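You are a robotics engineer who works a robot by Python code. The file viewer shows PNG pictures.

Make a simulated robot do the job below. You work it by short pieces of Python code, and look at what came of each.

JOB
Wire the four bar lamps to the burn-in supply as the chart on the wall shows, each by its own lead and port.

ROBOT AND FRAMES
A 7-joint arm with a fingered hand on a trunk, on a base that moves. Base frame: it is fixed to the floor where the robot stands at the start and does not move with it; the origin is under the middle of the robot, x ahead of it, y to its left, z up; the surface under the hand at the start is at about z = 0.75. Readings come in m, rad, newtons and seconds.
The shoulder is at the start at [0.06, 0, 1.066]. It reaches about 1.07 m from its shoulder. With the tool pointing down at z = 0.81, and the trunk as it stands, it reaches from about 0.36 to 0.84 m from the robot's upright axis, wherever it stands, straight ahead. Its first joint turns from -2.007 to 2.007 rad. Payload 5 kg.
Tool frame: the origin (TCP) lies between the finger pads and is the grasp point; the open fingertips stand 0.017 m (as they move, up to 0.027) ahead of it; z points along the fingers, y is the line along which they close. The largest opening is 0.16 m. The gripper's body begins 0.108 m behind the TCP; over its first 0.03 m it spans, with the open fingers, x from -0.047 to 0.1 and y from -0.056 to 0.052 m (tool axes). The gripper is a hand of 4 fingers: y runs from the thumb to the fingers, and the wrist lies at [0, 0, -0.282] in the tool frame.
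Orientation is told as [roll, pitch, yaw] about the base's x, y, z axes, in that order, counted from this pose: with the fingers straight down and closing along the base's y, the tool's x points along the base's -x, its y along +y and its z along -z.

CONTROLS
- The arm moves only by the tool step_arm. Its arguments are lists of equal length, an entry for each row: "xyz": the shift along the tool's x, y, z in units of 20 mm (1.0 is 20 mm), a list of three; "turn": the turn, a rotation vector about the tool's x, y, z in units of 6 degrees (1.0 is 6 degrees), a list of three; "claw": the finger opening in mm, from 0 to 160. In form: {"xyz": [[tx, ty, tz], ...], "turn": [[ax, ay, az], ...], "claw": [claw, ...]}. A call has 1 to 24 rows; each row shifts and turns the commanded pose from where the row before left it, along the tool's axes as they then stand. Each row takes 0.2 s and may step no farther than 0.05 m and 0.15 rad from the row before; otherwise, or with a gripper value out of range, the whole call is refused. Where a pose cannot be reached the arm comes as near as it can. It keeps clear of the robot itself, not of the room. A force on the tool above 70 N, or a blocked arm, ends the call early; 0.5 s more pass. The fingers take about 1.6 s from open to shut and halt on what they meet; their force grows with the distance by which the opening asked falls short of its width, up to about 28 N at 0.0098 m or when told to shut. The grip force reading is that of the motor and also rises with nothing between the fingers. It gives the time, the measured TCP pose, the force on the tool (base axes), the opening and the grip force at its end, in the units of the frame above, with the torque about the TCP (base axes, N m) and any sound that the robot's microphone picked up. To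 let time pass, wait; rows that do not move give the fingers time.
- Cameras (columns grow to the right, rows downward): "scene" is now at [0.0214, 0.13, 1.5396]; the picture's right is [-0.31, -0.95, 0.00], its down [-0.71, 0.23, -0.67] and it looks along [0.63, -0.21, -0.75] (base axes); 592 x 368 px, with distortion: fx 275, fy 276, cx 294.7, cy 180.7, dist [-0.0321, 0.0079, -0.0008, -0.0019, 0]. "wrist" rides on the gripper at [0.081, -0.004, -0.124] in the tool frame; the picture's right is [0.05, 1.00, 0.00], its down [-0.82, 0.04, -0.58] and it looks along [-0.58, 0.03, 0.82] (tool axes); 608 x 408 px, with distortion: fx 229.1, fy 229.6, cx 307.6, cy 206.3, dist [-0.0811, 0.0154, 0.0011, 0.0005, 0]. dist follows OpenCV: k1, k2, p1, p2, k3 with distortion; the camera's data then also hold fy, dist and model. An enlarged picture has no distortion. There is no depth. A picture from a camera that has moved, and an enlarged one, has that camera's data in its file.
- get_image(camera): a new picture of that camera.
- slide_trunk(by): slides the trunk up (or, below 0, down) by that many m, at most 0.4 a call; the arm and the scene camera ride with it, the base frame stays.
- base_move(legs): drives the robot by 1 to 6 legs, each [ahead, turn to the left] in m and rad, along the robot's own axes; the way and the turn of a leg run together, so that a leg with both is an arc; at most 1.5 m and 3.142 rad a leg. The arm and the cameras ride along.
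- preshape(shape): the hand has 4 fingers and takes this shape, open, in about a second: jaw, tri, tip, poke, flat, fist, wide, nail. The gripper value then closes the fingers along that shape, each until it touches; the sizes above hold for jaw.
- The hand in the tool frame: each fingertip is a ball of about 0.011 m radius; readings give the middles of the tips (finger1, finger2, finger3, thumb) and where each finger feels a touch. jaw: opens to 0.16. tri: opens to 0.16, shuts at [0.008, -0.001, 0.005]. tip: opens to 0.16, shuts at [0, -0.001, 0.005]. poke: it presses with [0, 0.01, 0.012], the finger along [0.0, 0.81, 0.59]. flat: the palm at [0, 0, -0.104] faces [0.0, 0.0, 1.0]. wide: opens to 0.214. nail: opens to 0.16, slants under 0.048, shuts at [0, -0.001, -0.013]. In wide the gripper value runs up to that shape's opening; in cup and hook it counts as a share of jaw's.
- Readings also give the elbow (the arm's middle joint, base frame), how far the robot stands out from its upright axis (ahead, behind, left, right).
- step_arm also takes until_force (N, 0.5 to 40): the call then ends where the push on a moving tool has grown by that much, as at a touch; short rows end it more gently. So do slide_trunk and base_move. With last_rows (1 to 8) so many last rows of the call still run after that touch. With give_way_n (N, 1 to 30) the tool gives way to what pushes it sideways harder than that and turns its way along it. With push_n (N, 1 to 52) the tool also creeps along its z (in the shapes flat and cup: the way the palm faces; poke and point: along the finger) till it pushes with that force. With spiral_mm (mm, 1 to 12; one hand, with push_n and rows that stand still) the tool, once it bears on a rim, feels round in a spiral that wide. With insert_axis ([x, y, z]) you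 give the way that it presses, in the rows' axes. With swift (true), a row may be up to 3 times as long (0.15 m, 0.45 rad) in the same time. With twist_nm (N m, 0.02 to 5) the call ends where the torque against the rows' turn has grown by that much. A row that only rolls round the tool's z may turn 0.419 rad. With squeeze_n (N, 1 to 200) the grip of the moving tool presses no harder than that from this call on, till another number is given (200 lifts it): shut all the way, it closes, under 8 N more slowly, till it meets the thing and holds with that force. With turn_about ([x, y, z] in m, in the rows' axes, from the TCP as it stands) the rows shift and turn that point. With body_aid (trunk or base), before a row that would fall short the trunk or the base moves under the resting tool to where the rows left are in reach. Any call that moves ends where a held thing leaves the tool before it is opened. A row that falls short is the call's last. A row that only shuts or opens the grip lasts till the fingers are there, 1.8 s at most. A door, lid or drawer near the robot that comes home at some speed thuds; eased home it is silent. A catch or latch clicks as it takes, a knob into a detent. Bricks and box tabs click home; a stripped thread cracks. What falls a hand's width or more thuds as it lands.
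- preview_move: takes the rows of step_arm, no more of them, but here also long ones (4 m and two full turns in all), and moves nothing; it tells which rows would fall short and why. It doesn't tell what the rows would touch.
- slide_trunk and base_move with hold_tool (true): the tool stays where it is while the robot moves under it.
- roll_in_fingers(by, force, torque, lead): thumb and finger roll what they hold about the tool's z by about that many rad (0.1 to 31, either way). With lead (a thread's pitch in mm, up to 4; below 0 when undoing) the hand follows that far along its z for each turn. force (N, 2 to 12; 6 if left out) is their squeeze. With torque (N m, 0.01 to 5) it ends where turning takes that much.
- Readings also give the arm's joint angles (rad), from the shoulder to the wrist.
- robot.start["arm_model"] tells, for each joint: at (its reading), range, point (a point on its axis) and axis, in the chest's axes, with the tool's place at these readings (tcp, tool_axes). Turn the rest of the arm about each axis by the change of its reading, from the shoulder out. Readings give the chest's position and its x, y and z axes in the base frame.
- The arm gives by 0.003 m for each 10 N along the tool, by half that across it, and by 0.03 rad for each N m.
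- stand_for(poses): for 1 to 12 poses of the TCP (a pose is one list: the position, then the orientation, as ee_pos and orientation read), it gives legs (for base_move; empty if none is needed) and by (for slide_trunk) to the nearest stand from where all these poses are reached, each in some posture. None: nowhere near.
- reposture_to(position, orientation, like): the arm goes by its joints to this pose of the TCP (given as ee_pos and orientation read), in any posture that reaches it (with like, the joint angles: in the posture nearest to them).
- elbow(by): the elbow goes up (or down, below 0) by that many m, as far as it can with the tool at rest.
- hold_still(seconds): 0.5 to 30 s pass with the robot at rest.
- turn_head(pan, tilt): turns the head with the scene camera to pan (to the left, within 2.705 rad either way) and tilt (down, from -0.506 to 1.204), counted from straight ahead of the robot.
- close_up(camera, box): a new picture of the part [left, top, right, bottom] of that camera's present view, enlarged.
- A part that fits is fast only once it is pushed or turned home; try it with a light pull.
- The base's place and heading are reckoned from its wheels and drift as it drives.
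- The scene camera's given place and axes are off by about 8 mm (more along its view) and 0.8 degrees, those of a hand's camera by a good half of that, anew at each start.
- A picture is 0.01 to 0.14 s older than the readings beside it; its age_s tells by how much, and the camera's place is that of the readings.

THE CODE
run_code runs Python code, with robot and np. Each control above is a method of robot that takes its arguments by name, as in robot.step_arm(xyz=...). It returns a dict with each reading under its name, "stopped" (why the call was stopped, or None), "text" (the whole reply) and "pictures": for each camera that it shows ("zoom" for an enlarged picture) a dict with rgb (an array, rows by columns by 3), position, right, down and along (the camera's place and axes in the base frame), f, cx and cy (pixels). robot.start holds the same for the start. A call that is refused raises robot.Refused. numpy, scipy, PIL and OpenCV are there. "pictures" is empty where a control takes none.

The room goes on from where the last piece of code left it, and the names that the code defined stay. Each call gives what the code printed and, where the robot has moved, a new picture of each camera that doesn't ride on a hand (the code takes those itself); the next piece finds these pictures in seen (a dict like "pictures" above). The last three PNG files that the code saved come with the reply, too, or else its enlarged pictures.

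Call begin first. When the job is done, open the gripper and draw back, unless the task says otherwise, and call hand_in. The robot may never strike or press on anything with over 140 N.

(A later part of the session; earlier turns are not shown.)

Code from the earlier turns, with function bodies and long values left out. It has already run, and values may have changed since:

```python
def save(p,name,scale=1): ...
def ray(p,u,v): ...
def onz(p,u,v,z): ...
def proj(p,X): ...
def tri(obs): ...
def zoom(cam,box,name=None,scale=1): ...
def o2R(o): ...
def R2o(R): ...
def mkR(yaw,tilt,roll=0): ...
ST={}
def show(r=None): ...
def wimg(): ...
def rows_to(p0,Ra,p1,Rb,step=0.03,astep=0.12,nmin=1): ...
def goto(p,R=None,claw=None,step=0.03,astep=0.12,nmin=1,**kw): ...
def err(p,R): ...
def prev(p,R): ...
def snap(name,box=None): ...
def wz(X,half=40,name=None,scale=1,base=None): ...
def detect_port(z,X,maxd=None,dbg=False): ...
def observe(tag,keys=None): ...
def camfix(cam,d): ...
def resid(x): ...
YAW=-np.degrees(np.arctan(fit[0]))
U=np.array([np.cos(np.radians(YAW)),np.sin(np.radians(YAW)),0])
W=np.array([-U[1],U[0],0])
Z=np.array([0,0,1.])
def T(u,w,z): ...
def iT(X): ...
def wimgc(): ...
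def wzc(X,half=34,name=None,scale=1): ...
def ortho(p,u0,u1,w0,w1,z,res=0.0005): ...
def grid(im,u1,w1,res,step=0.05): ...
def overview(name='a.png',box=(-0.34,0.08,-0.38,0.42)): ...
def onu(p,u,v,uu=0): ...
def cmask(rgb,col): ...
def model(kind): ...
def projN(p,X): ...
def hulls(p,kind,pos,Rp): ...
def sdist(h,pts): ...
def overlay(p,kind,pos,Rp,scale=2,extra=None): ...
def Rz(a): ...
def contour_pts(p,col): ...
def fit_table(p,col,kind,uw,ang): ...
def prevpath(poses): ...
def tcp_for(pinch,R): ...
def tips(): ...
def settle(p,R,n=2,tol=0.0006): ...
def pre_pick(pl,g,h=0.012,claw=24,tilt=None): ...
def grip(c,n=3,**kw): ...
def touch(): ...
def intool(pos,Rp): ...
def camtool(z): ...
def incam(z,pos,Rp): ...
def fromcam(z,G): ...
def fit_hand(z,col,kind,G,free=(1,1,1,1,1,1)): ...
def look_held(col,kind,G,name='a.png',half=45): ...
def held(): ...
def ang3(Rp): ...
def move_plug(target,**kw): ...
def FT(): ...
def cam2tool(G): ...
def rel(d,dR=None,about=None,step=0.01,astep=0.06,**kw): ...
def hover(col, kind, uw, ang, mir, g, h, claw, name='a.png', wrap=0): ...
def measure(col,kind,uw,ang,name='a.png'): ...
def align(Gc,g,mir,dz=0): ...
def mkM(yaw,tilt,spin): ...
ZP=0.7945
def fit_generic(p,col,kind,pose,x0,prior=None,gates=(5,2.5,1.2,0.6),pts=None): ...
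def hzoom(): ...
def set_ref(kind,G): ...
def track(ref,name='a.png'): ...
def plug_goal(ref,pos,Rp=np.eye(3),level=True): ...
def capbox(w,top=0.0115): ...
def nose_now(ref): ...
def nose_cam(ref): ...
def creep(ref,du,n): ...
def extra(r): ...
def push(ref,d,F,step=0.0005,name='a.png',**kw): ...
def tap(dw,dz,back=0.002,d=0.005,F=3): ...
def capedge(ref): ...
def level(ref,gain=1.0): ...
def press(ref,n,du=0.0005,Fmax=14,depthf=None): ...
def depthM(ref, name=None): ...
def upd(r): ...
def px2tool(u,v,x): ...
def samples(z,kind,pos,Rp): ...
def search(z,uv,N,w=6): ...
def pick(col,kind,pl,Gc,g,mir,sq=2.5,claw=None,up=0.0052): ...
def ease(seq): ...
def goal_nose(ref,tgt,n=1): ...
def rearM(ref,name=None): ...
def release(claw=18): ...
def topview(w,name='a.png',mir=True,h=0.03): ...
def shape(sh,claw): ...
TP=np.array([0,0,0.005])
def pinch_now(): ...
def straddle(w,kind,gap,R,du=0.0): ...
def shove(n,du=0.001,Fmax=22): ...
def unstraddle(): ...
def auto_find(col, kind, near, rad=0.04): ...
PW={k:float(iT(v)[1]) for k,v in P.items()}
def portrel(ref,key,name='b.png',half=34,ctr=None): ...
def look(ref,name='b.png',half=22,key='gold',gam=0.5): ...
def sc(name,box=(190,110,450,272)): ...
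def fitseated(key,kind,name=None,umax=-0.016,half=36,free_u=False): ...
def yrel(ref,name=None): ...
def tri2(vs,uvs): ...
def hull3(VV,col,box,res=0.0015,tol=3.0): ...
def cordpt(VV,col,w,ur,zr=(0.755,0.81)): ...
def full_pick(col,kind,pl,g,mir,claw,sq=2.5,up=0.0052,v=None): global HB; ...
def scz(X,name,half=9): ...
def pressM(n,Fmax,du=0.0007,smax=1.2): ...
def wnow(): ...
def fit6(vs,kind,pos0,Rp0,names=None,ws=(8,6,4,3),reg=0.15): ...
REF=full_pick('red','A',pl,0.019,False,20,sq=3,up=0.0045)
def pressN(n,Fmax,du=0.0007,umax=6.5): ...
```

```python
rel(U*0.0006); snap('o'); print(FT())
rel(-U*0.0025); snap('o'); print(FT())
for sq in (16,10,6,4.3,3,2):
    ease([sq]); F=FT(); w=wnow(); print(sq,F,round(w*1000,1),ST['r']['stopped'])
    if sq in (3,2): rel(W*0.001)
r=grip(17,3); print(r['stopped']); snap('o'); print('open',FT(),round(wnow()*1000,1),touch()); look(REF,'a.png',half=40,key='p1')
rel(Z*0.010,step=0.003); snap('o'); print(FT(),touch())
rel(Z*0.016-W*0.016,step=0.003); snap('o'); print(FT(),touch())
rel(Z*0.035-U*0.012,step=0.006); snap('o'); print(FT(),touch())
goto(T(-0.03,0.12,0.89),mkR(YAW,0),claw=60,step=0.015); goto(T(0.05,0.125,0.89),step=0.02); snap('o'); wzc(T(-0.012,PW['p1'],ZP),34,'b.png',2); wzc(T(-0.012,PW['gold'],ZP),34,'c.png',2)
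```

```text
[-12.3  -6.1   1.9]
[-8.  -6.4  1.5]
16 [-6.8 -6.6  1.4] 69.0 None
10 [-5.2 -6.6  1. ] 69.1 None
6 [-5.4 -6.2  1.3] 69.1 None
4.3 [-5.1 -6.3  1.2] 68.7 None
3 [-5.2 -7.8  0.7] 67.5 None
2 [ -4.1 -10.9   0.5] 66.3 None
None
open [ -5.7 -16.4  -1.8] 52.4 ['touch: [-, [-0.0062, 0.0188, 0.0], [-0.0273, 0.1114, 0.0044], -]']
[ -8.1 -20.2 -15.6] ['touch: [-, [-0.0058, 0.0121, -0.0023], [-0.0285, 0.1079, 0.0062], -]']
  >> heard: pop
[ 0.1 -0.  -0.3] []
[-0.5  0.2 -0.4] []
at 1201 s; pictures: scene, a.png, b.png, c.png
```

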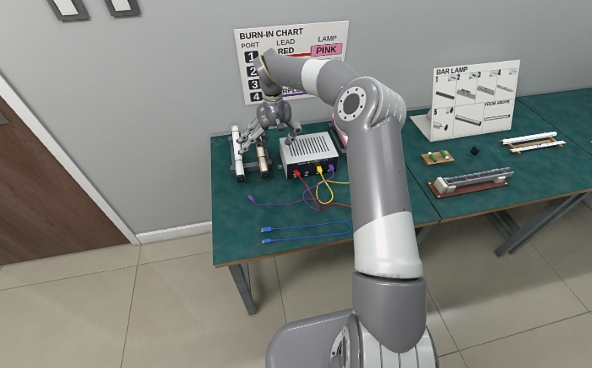

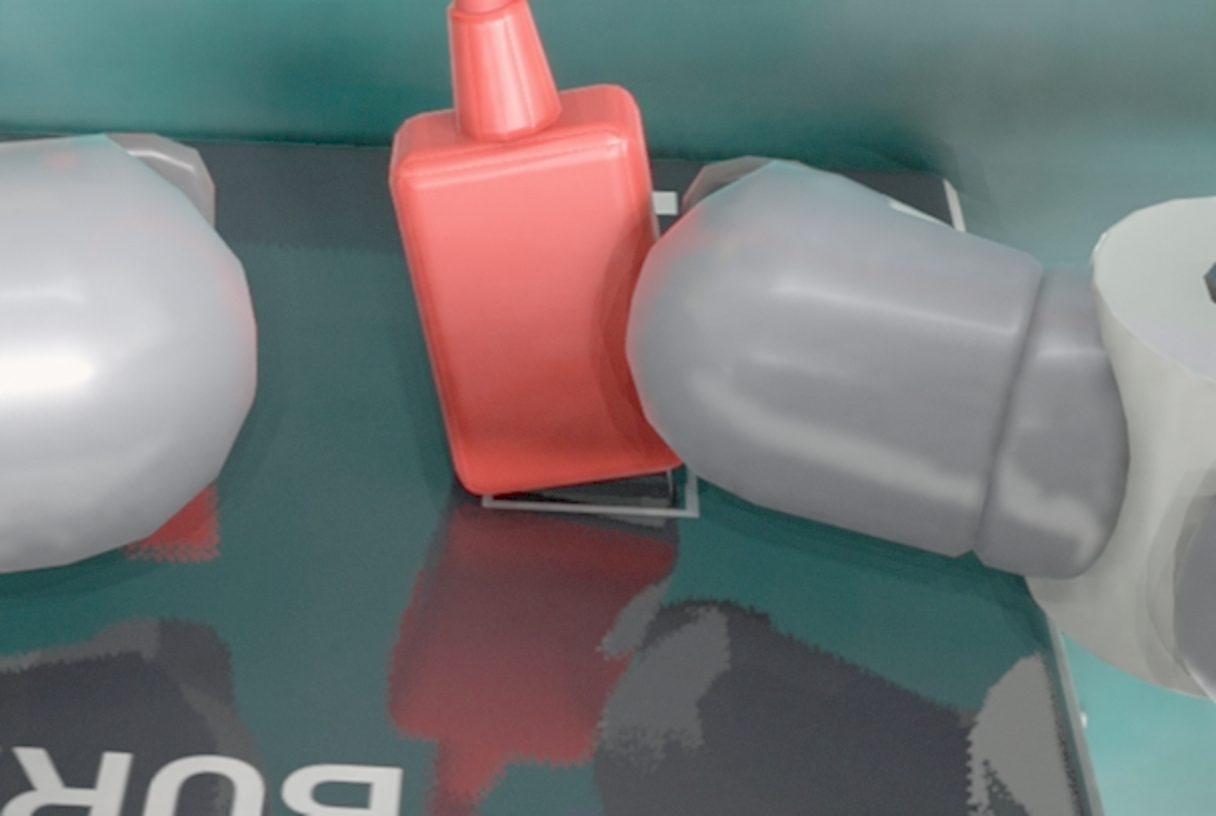

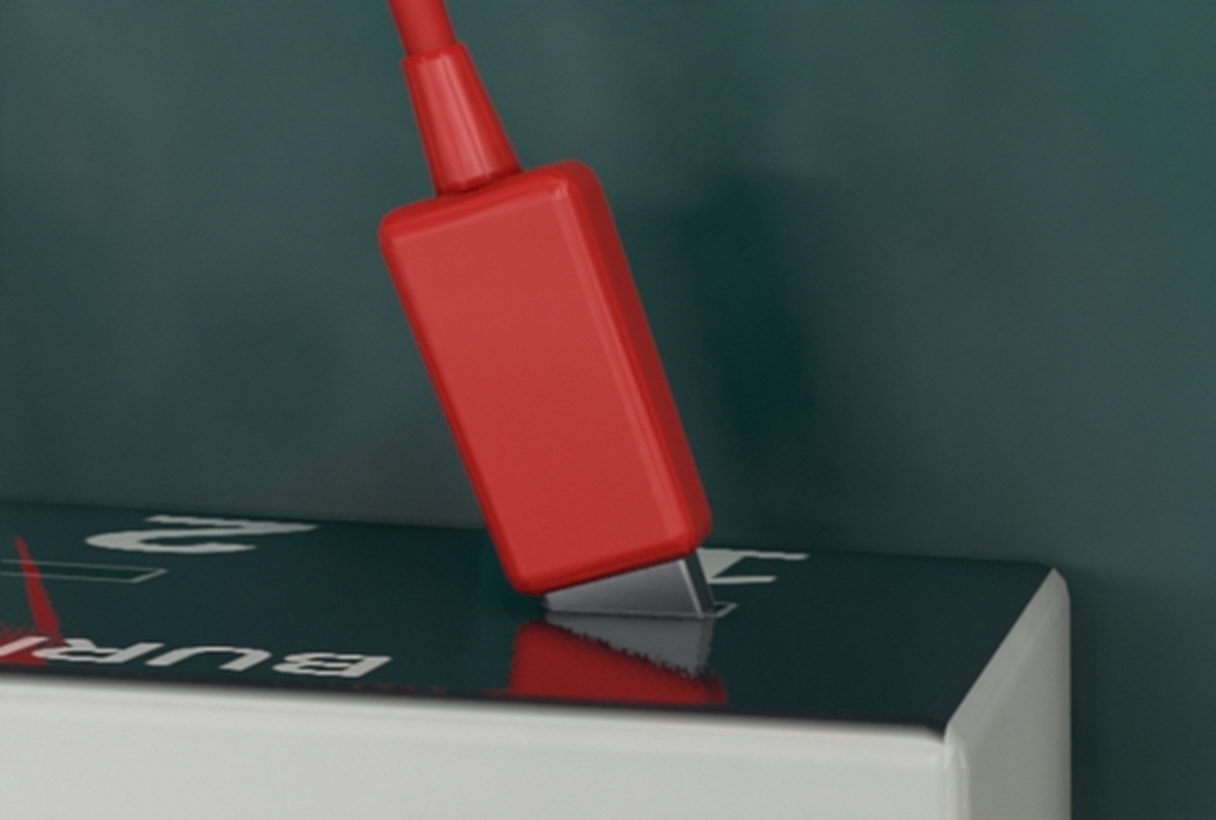

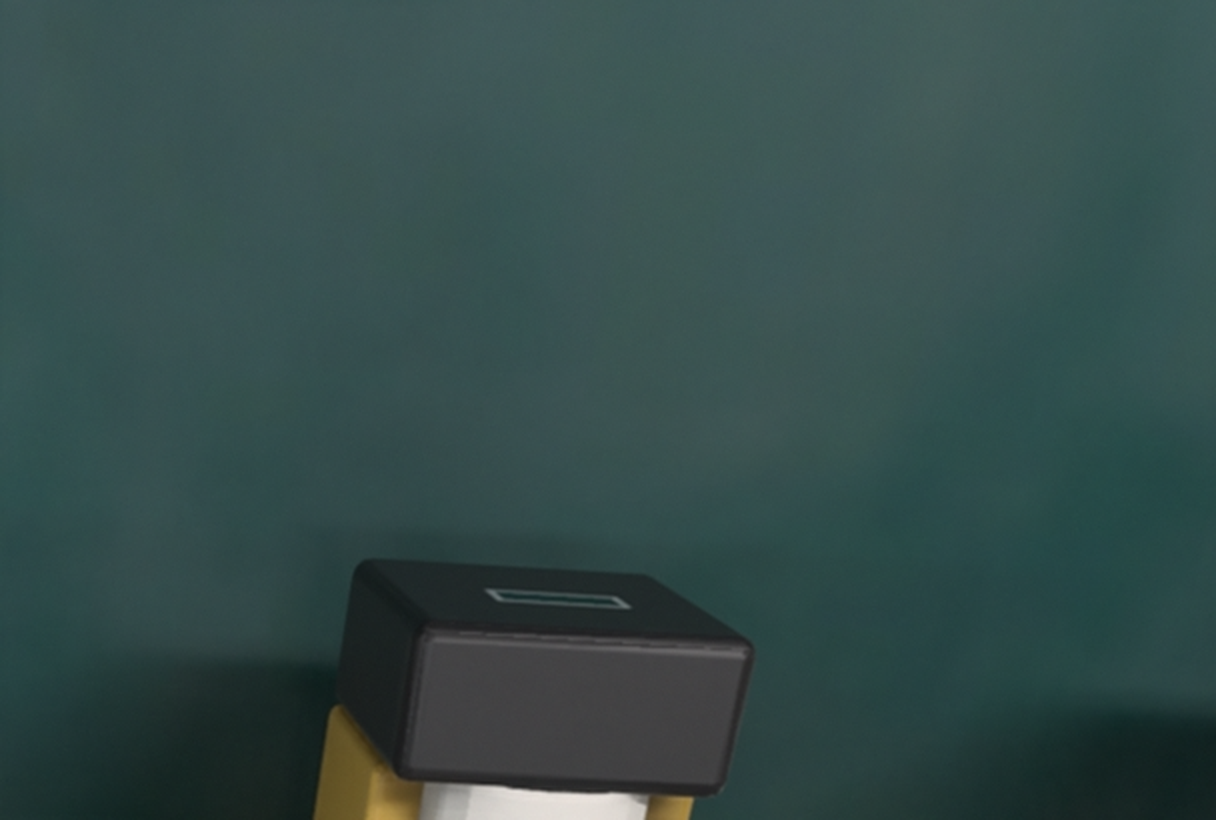

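```python
wzc(T(-0.012,-0.046,ZP),40,'c.png',2)
goto(T(-0.17,0.05,0.97),mkR(YAW,0),claw=160,step=0.025); snap('o'); overview('a.png'); sc('b.png',(205,115,435,258))
```

```text
at 1204 s; pictures: scene, c.png, a.png, b.png
```

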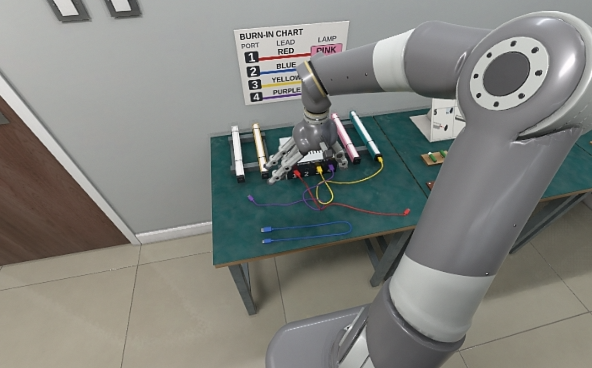

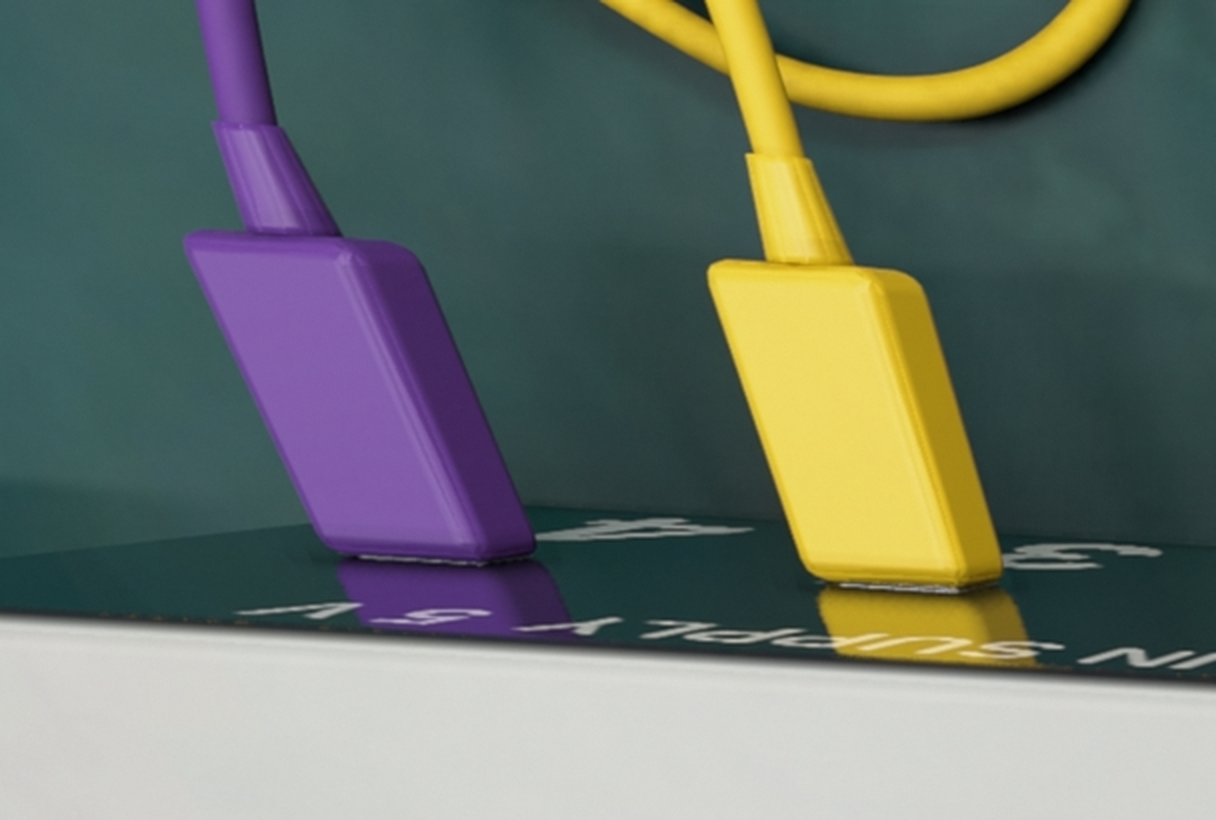

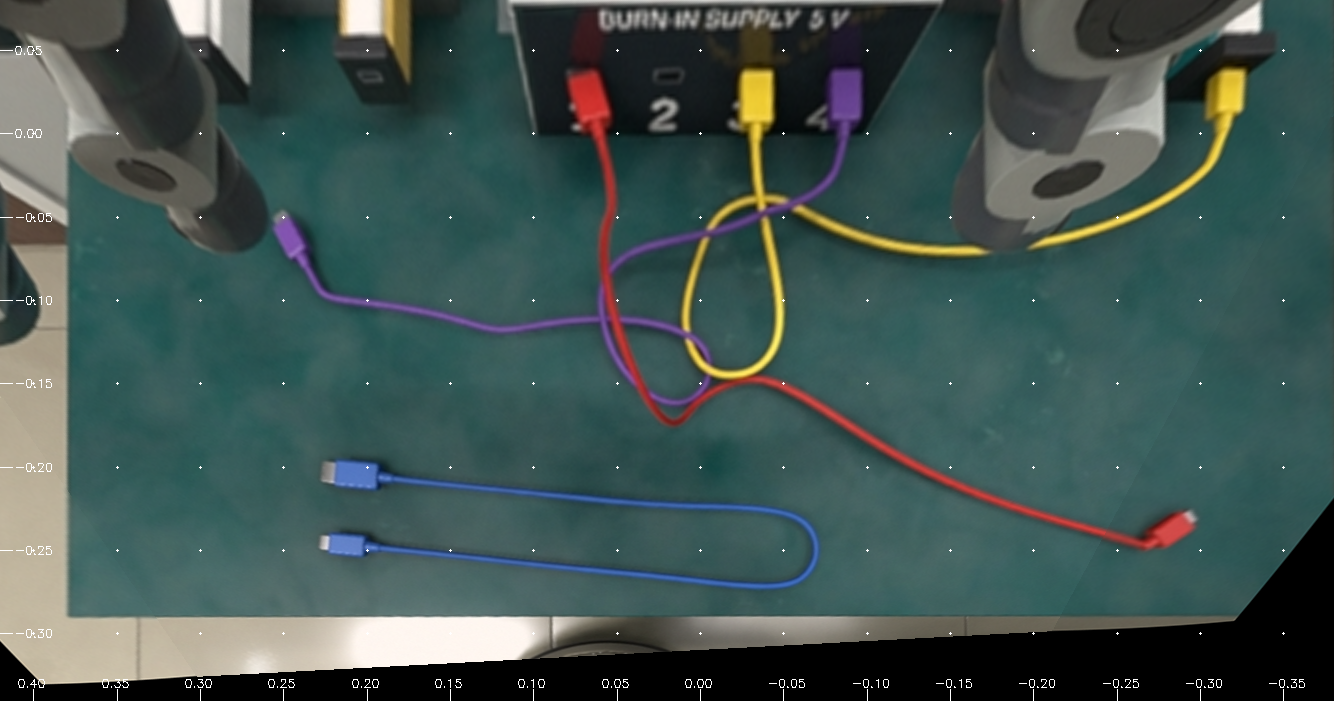

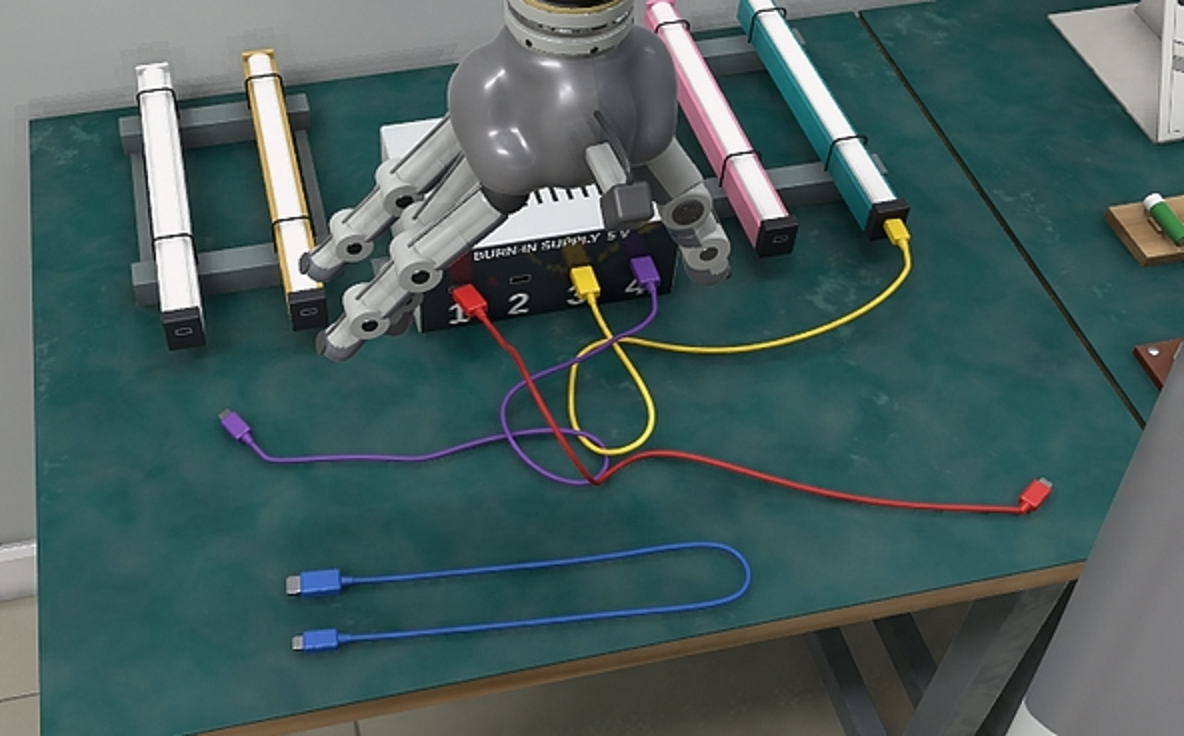

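```python
shape('tip',60)
goto(T(-0.05,0.06,0.875),mkR(YAW,0),claw=60,step=0.02); snap('o'); z1=wzc(T(-0.02,0.062,ZP),36)
goto(T(0.045,0.06,0.875),mkR(YAW,0),step=0.02); snap('o'); z2=wzc(T(-0.02,0.062,ZP),36)
pp,Rp=fit6([z1,z2],'A',T(-0.003,0.068,ZP),Rz(np.radians(YAW+17)),['a.png','b.png'],ws=(20,14,8,6,4,3)); print('boot end',iT(pp-Rp[:,0]*0.035),'straddle',iT(pp-Rp[:,0]*0.042))
```

```text
fit [-0.0016  0.068   0.7929] [ 4.   4.2 15.6] mad 0.32 [-1.1 -1.4]
boot end [-0.03521727  0.05864076  0.79547643] straddle [-0.04194208  0.05676599  0.79598839]
at 1213 s; pictures: scene, a.png, b.png
```

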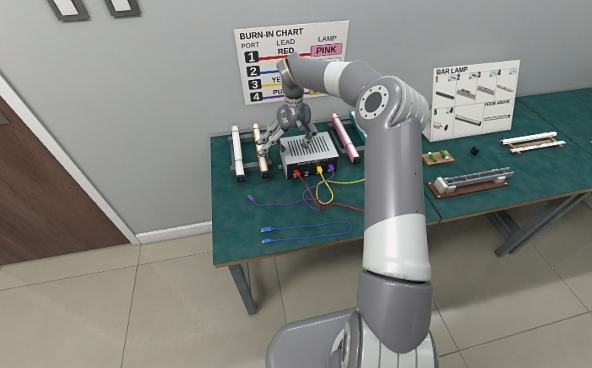

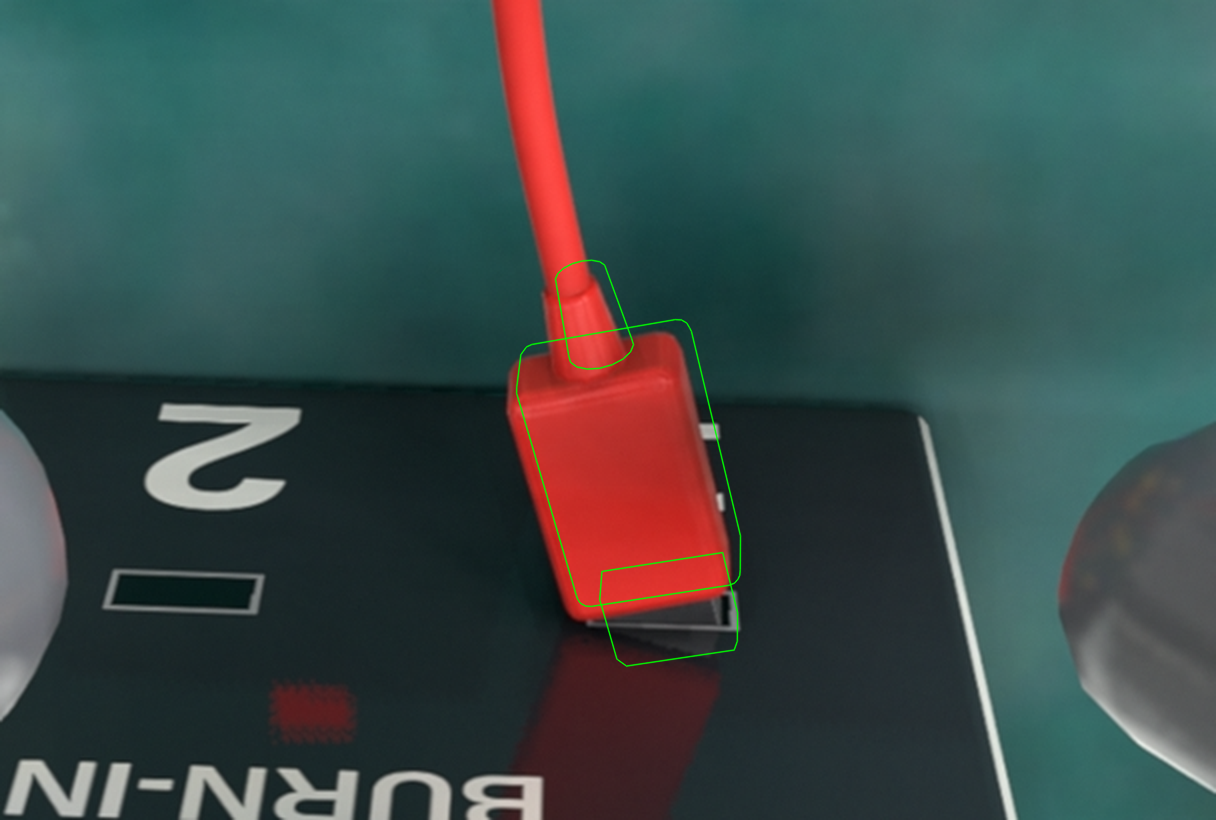

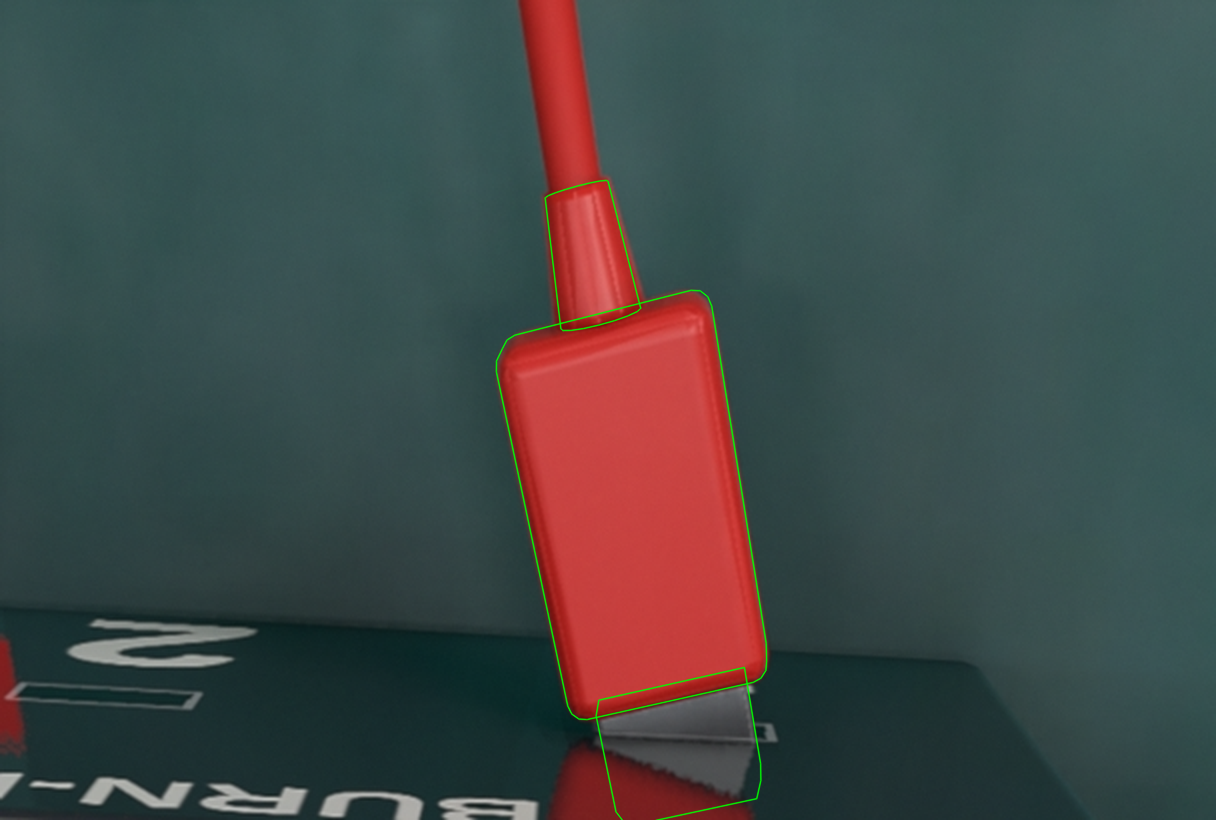

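```python
be=iT(tri2([z1,z2],[(570/2,292/2),(577/2,188/2)])); pc=iT(tri2([z1,z2],[(185/2,591/2),(105/2,696/2)])); print(be,pc)
be2=be-(pc-np.array([0,PW['p2'],ZP])); print('boot end rel. to port 2 reference',be2)
R30=mkR(YAW+4,30)
goto(T(-0.055,0.056,0.875),R30,claw=14,step=0.015)
tgt=np.array([-0.044,be2[1]-0.0015,be2[2]+0.025]); goto(T(*tgt)-R30@TP,R30,step=0.01); snap('o'); e=tgt-pinch_now()
rel(U*e[0]+W*e[1]+Z*(e[2]-0.012),step=0.004,until_force=2.5); snap('o'); print(pinch_now().round(4),FT(),touch()); look(REF,'a.png',half=45,key='p1')
```

```text
[-0.03431061  0.05853982  0.79926507] [0.00083087 0.02281355 0.79482149]
boot end rel. to port 2 reference [-0.03514148  0.05852626  0.79894358]
[-0.0434  0.0587  0.812 ] [ 0.3 -0.   0.1] []
at 1218 s; pictures: scene, a.png
```

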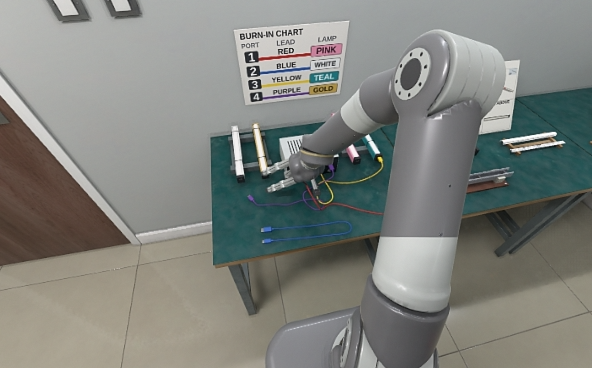

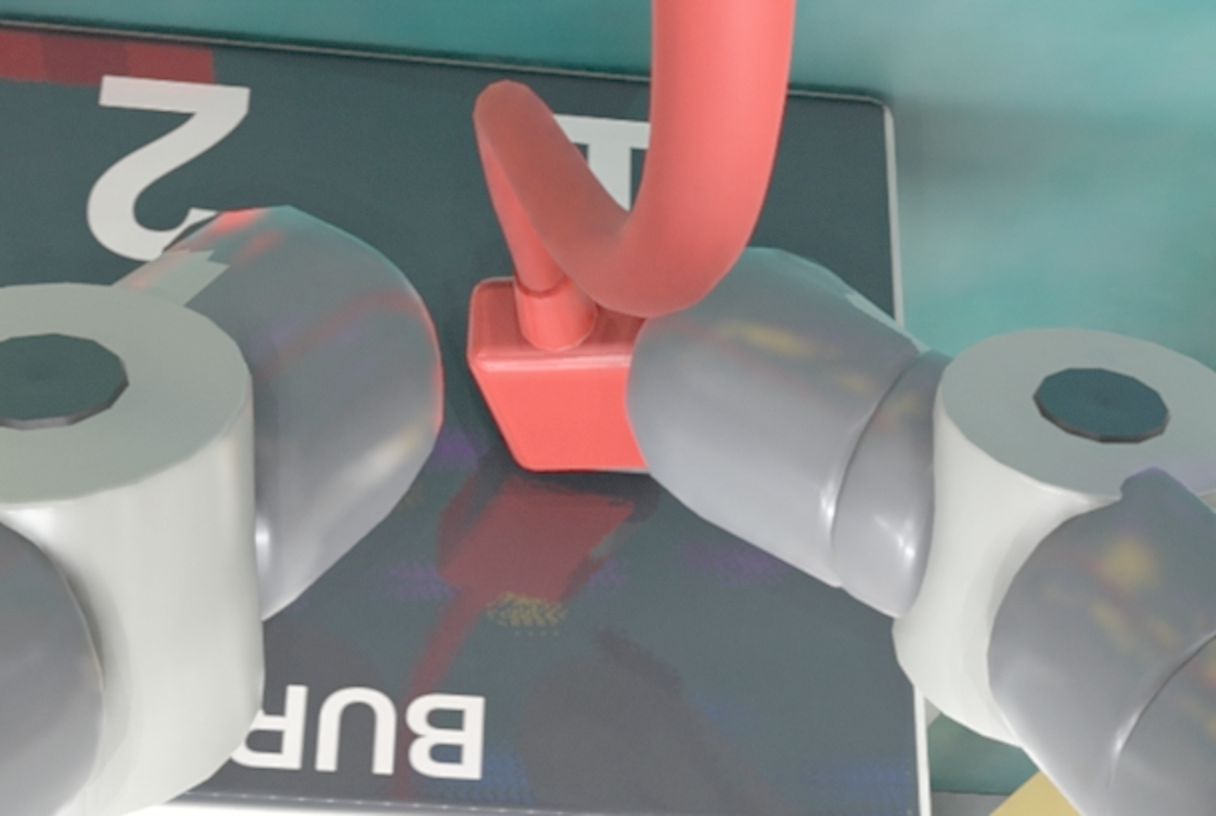

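```python
rel(-Z*0.0125,step=0.003,until_force=2.5); snap('o'); print(pinch_now().round(4),FT(),touch()); sc('c.png',(255,150,365,218)); grip(5,3); snap('o'); print(pinch_now().round(4),FT(),touch()); look(REF,'a.png',half=45,key='p1')
ax=U*0.96+W*0.27-Z*0.12
for i in range(12):
    rel(ax*0.001); snap('o'); F=FT(); print(F,(pinch_now()*1000).round(1))
    if F[0]<-1.8: break
print(touch()); look(REF,'b.png',half=45,key='p1')
```

```text
[-0.0417  0.0569  0.8004] [-0.1 -0.2  0. ] []
[-0.0426  0.0565  0.8005] [-0.6 -0.4  0.1] []
[-1.6 -0.3  0.2] [-42.3  58.1 799.9]
[-1.4 -0.2  0.3] [-40.1  57.9 800.4]
[-0.6  0.2  0. ] [-40.1  57.8 800.4]
[-2.4 -0.1  0.4] [-39.1  58.5 799.6]
['touch: [-, [-0.0061, 0.0078, 0.016], -, -]']
at 1227 s; pictures: scene, c.png, a.png, b.png
```

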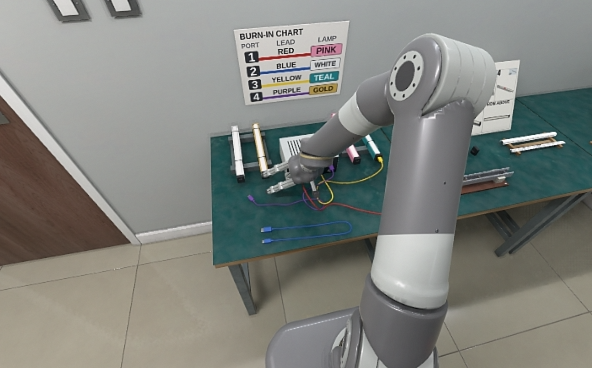

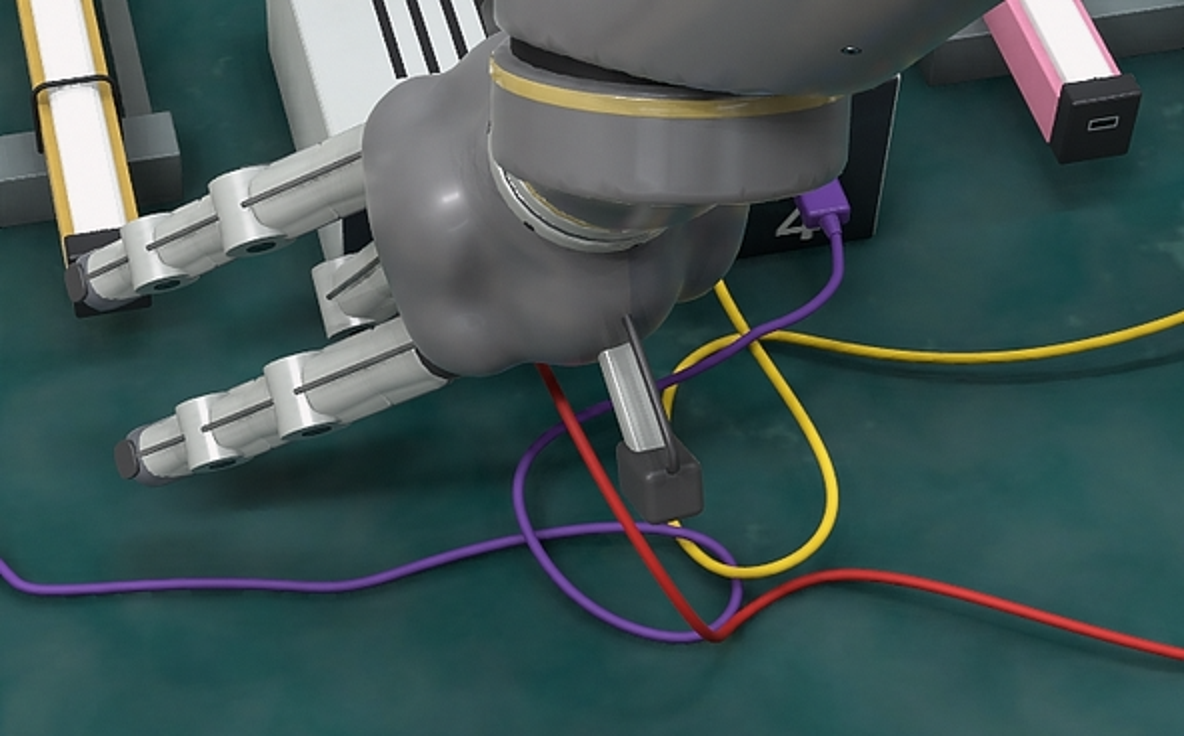

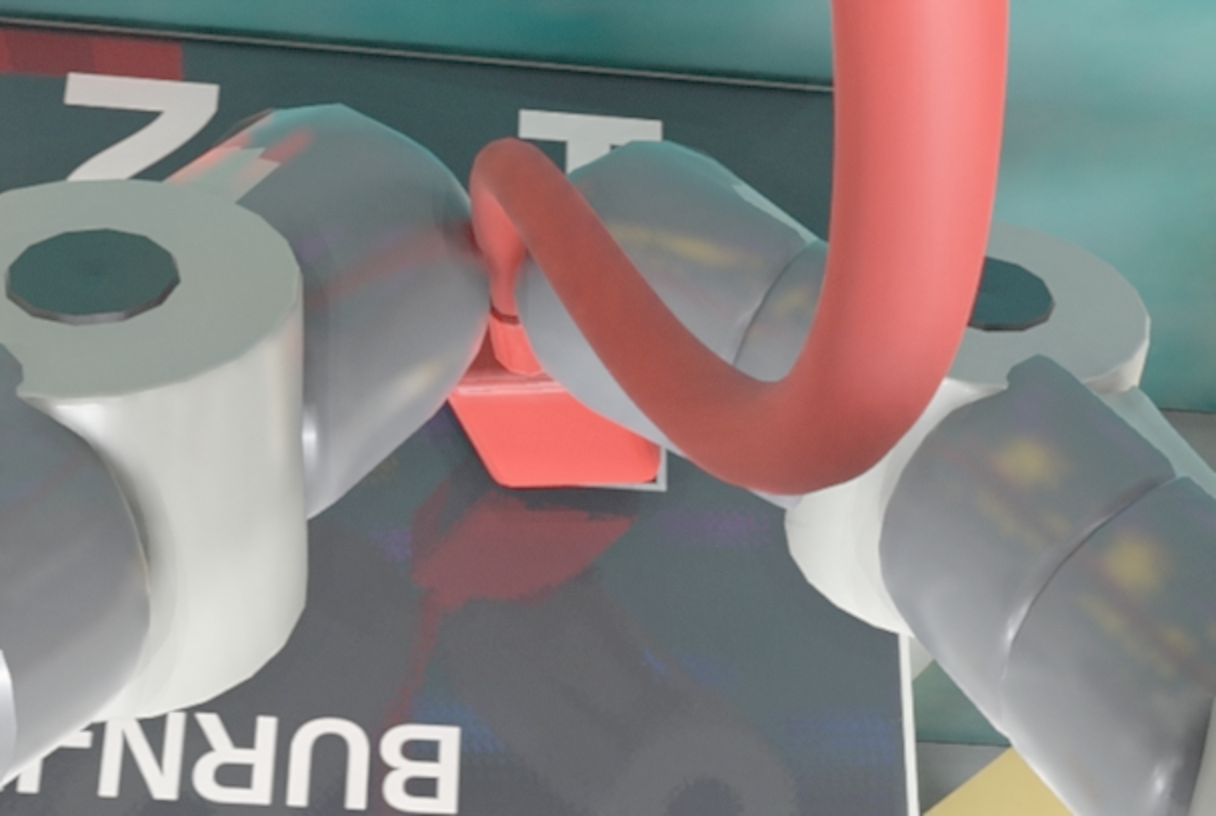

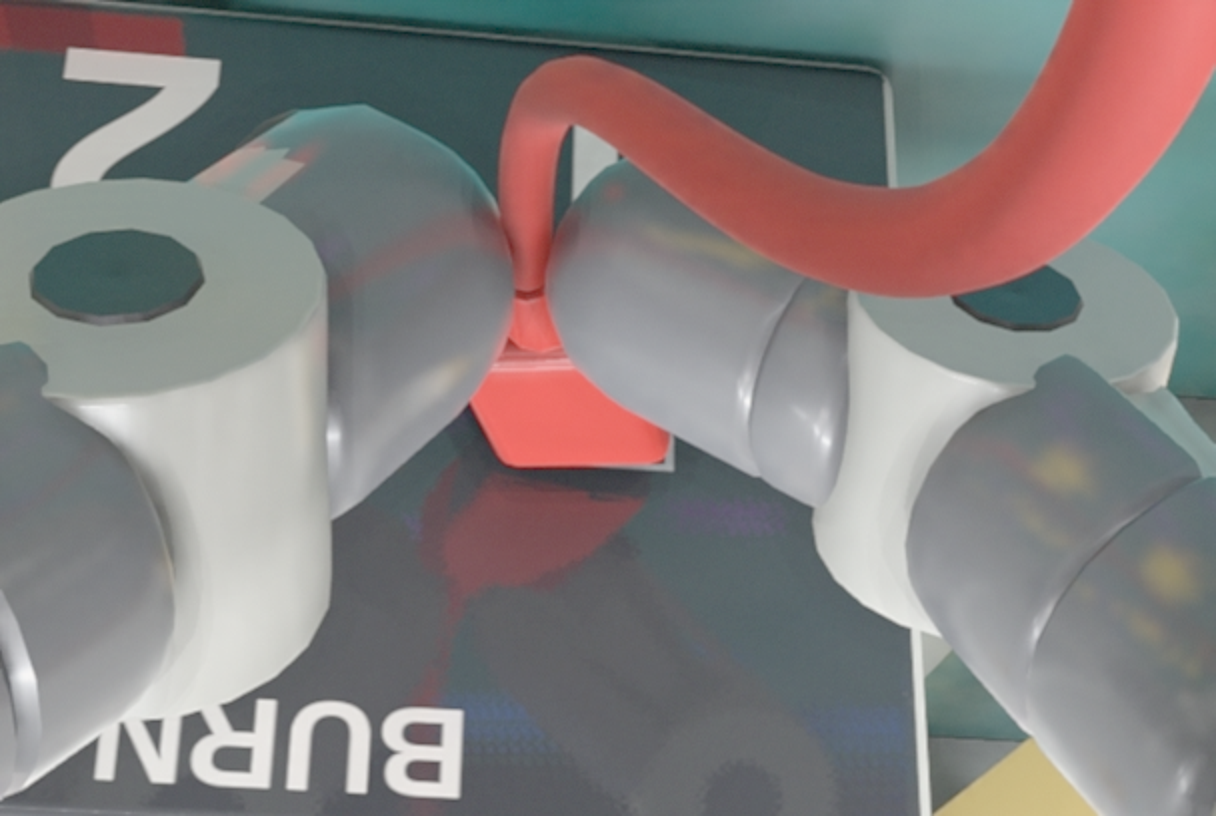

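```python
print(ST['r']['grip_width'],ST['r']['gripper_force'],ST['r']['fingertips'])
rel(-U*0.002); grip(9,2); grip(6,3); print(ST['r']['grip_width']); rel(-Z*0.0035+W*0.001,step=0.002); snap('o'); print(FT(),(pinch_now()*1000).round(1),touch()); look(REF,'a.png',half=45,key='p1')
for i in range(9):
    F=FT(); rel(W*0.0012+U*(0.0008 if F[0]>-3 else 0.0002)-Z*0.00012); snap('o'); F=FT(); q=pinch_now(); print(F,(q*1000).round(1))
    if i==4: look(REF,'b.png',half=45,key='p1')
    if abs(F[1])>5 or q[1]>0.0685: break
print(touch()); look(REF,'c.png',half=45,key='p1')
```

```text
0.0031 0.1 [[0.0301, 0.1219, -0.0133], [0.0001, 0.0105, 0.0064], [-0.0298, 0.1227, -0.012], [-0.0011, -0.0136, 0.0041]]
0.0042
STOP stopped in row 2: the held thing left the tool; the commanded pose is now the measured one
[-0.1 -0.2  0. ] [-41.   58.3 800.1] []
[ 0.2 -0.6 -0.3] [-40.4  60.7 799.8]
[-0.  -0.1  0.4] [-39.4  61.4 799.5]
[-0.1  0.2  0.1] [-38.7  62.6 797.2]
[ 0.3 -0.1  0.2] [-38.2  63.3 798.7]
[-0.  -0.1  0.2] [-37.8  64.1 800.4]
[-2. -1. -0.] [-36.7  63.9 799.8]
[-3.3 -1.8 -0.4] [-36.6  65.6 800.1]
[-3.9 -0.7  0.5] [-36.6  67.3 799.6]
[-4.4 -1.   0.3] [-36.5  68.7 800. ]
['touch: [-, [-0.0062, 0.0065, 0.0098], -, [-0.0072, -0.0079, 0.0089]]']
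at 1241 s; pictures: scene, a.png, b.png, c.png
```

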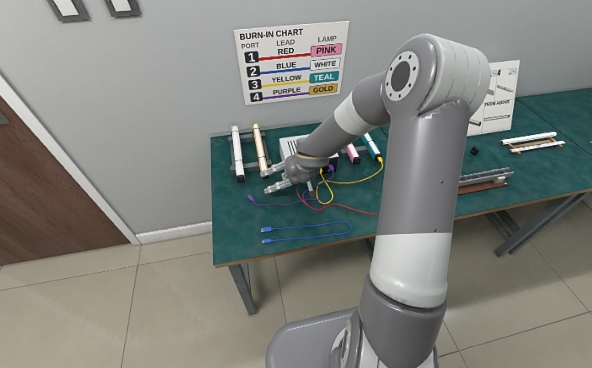

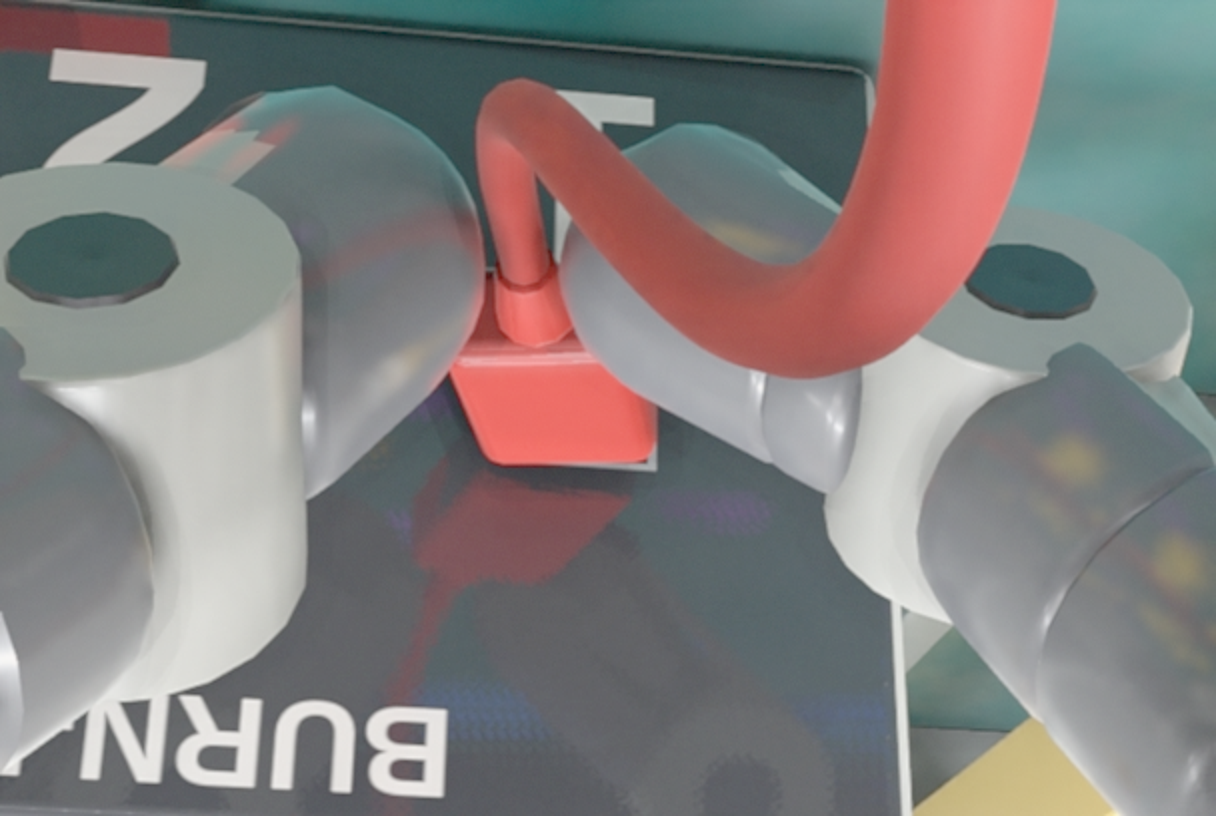

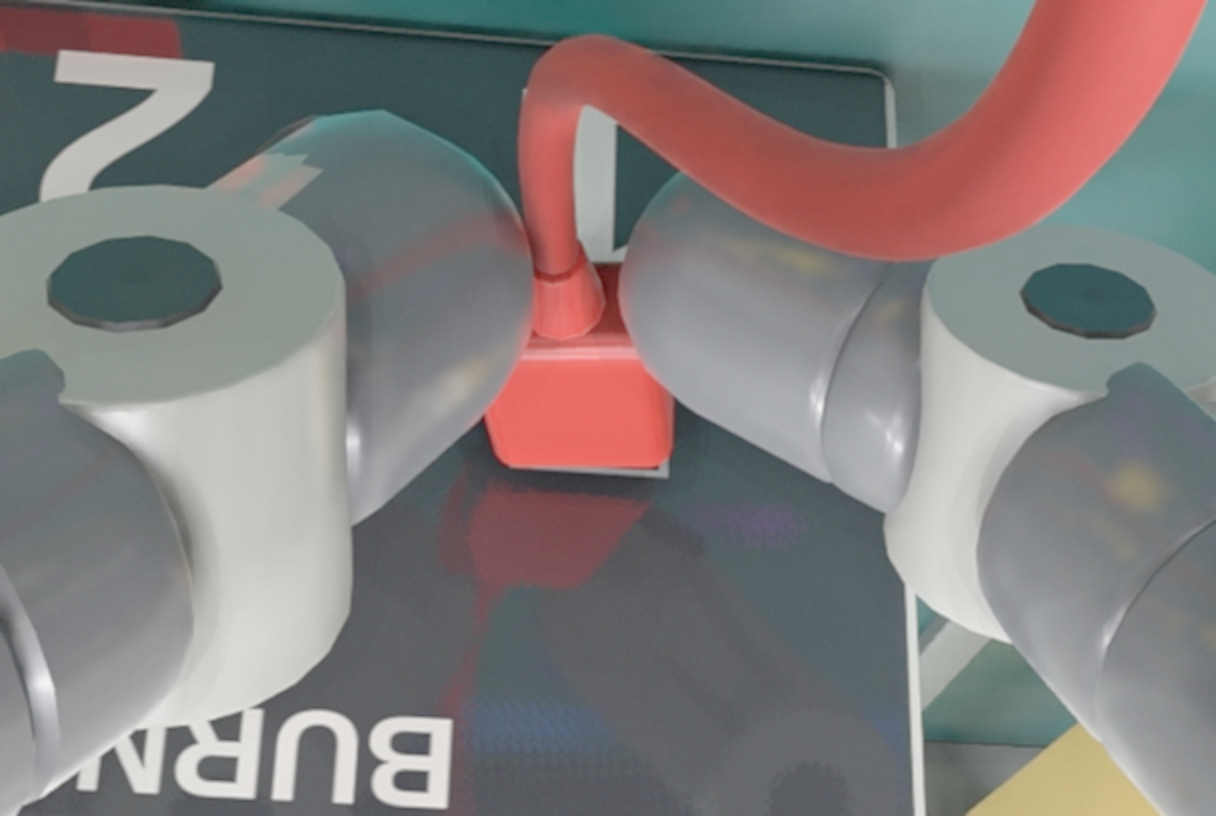

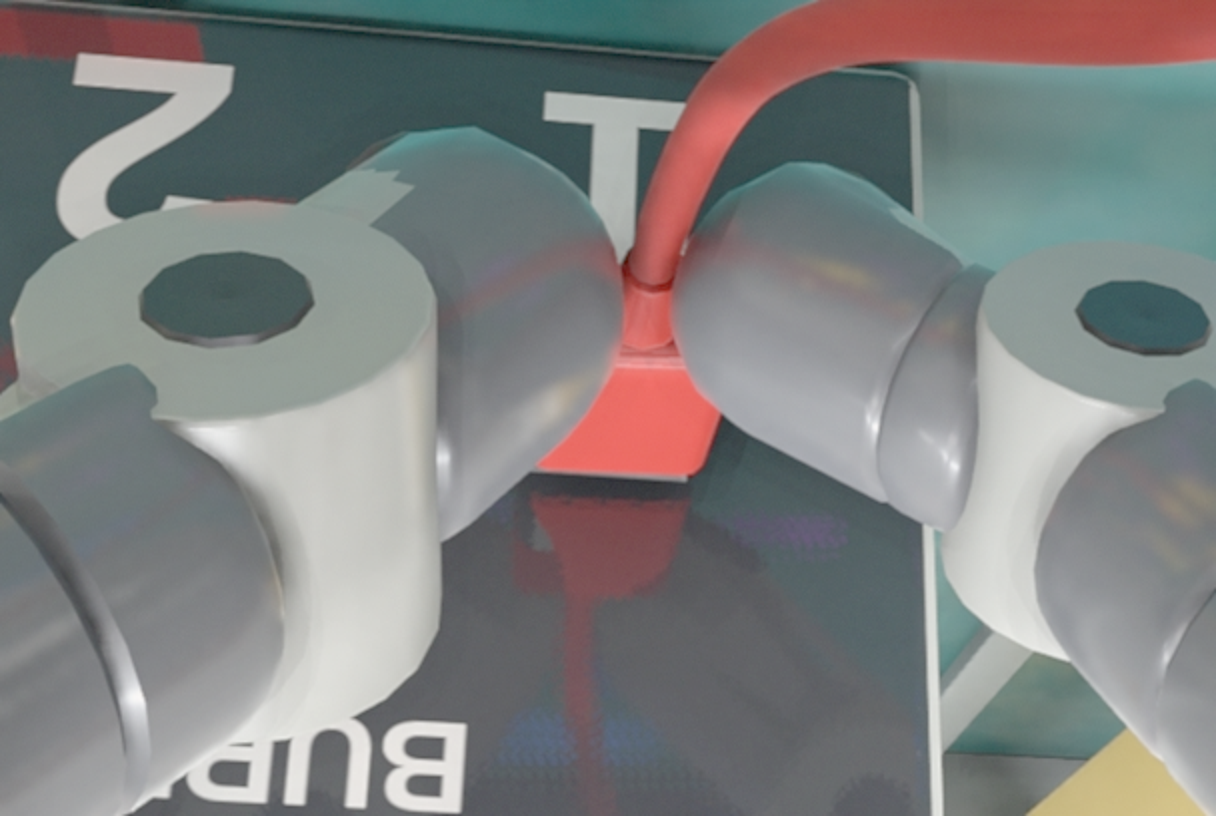

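```python
for i in range(6):
    F=FT(); rel(-Z*0.001+U*(0.0005 if F[0]>-4 else 0.0)); snap('o'); F=FT(); q=pinch_now(); print(F,(q*1000).round(1),ST['r']['grip_width'])
    if abs(F[2])>5 or q[2]<0.795: break
print(touch()); look(REF,'c.png',half=45,key='p1')
```

```text
[-4.1 -1.5  1. ] [-36.9  68.1 799.2] 0.0052
[-6.4 -1.4  0.8] [-36.8  69.2 798.5] 0.0053
[-6.5 -1.   1. ] [-36.9  68.9 797.1] 0.0056
[-6.4 -1.3  1.3] [-36.1  68.8 796.5] 0.0056
[-6.4 -1.2  0.6] [-36.   68.6 796.2] 0.0056
[-5.3 -1.6  1.8] [-36.6  69.4 793.5] 0.0056
['touch: [-, [-0.0039, 0.0067, 0.0088], -, [-0.0064, -0.0069, 0.0078]]']
at 1248 s; pictures: scene, c.png
```

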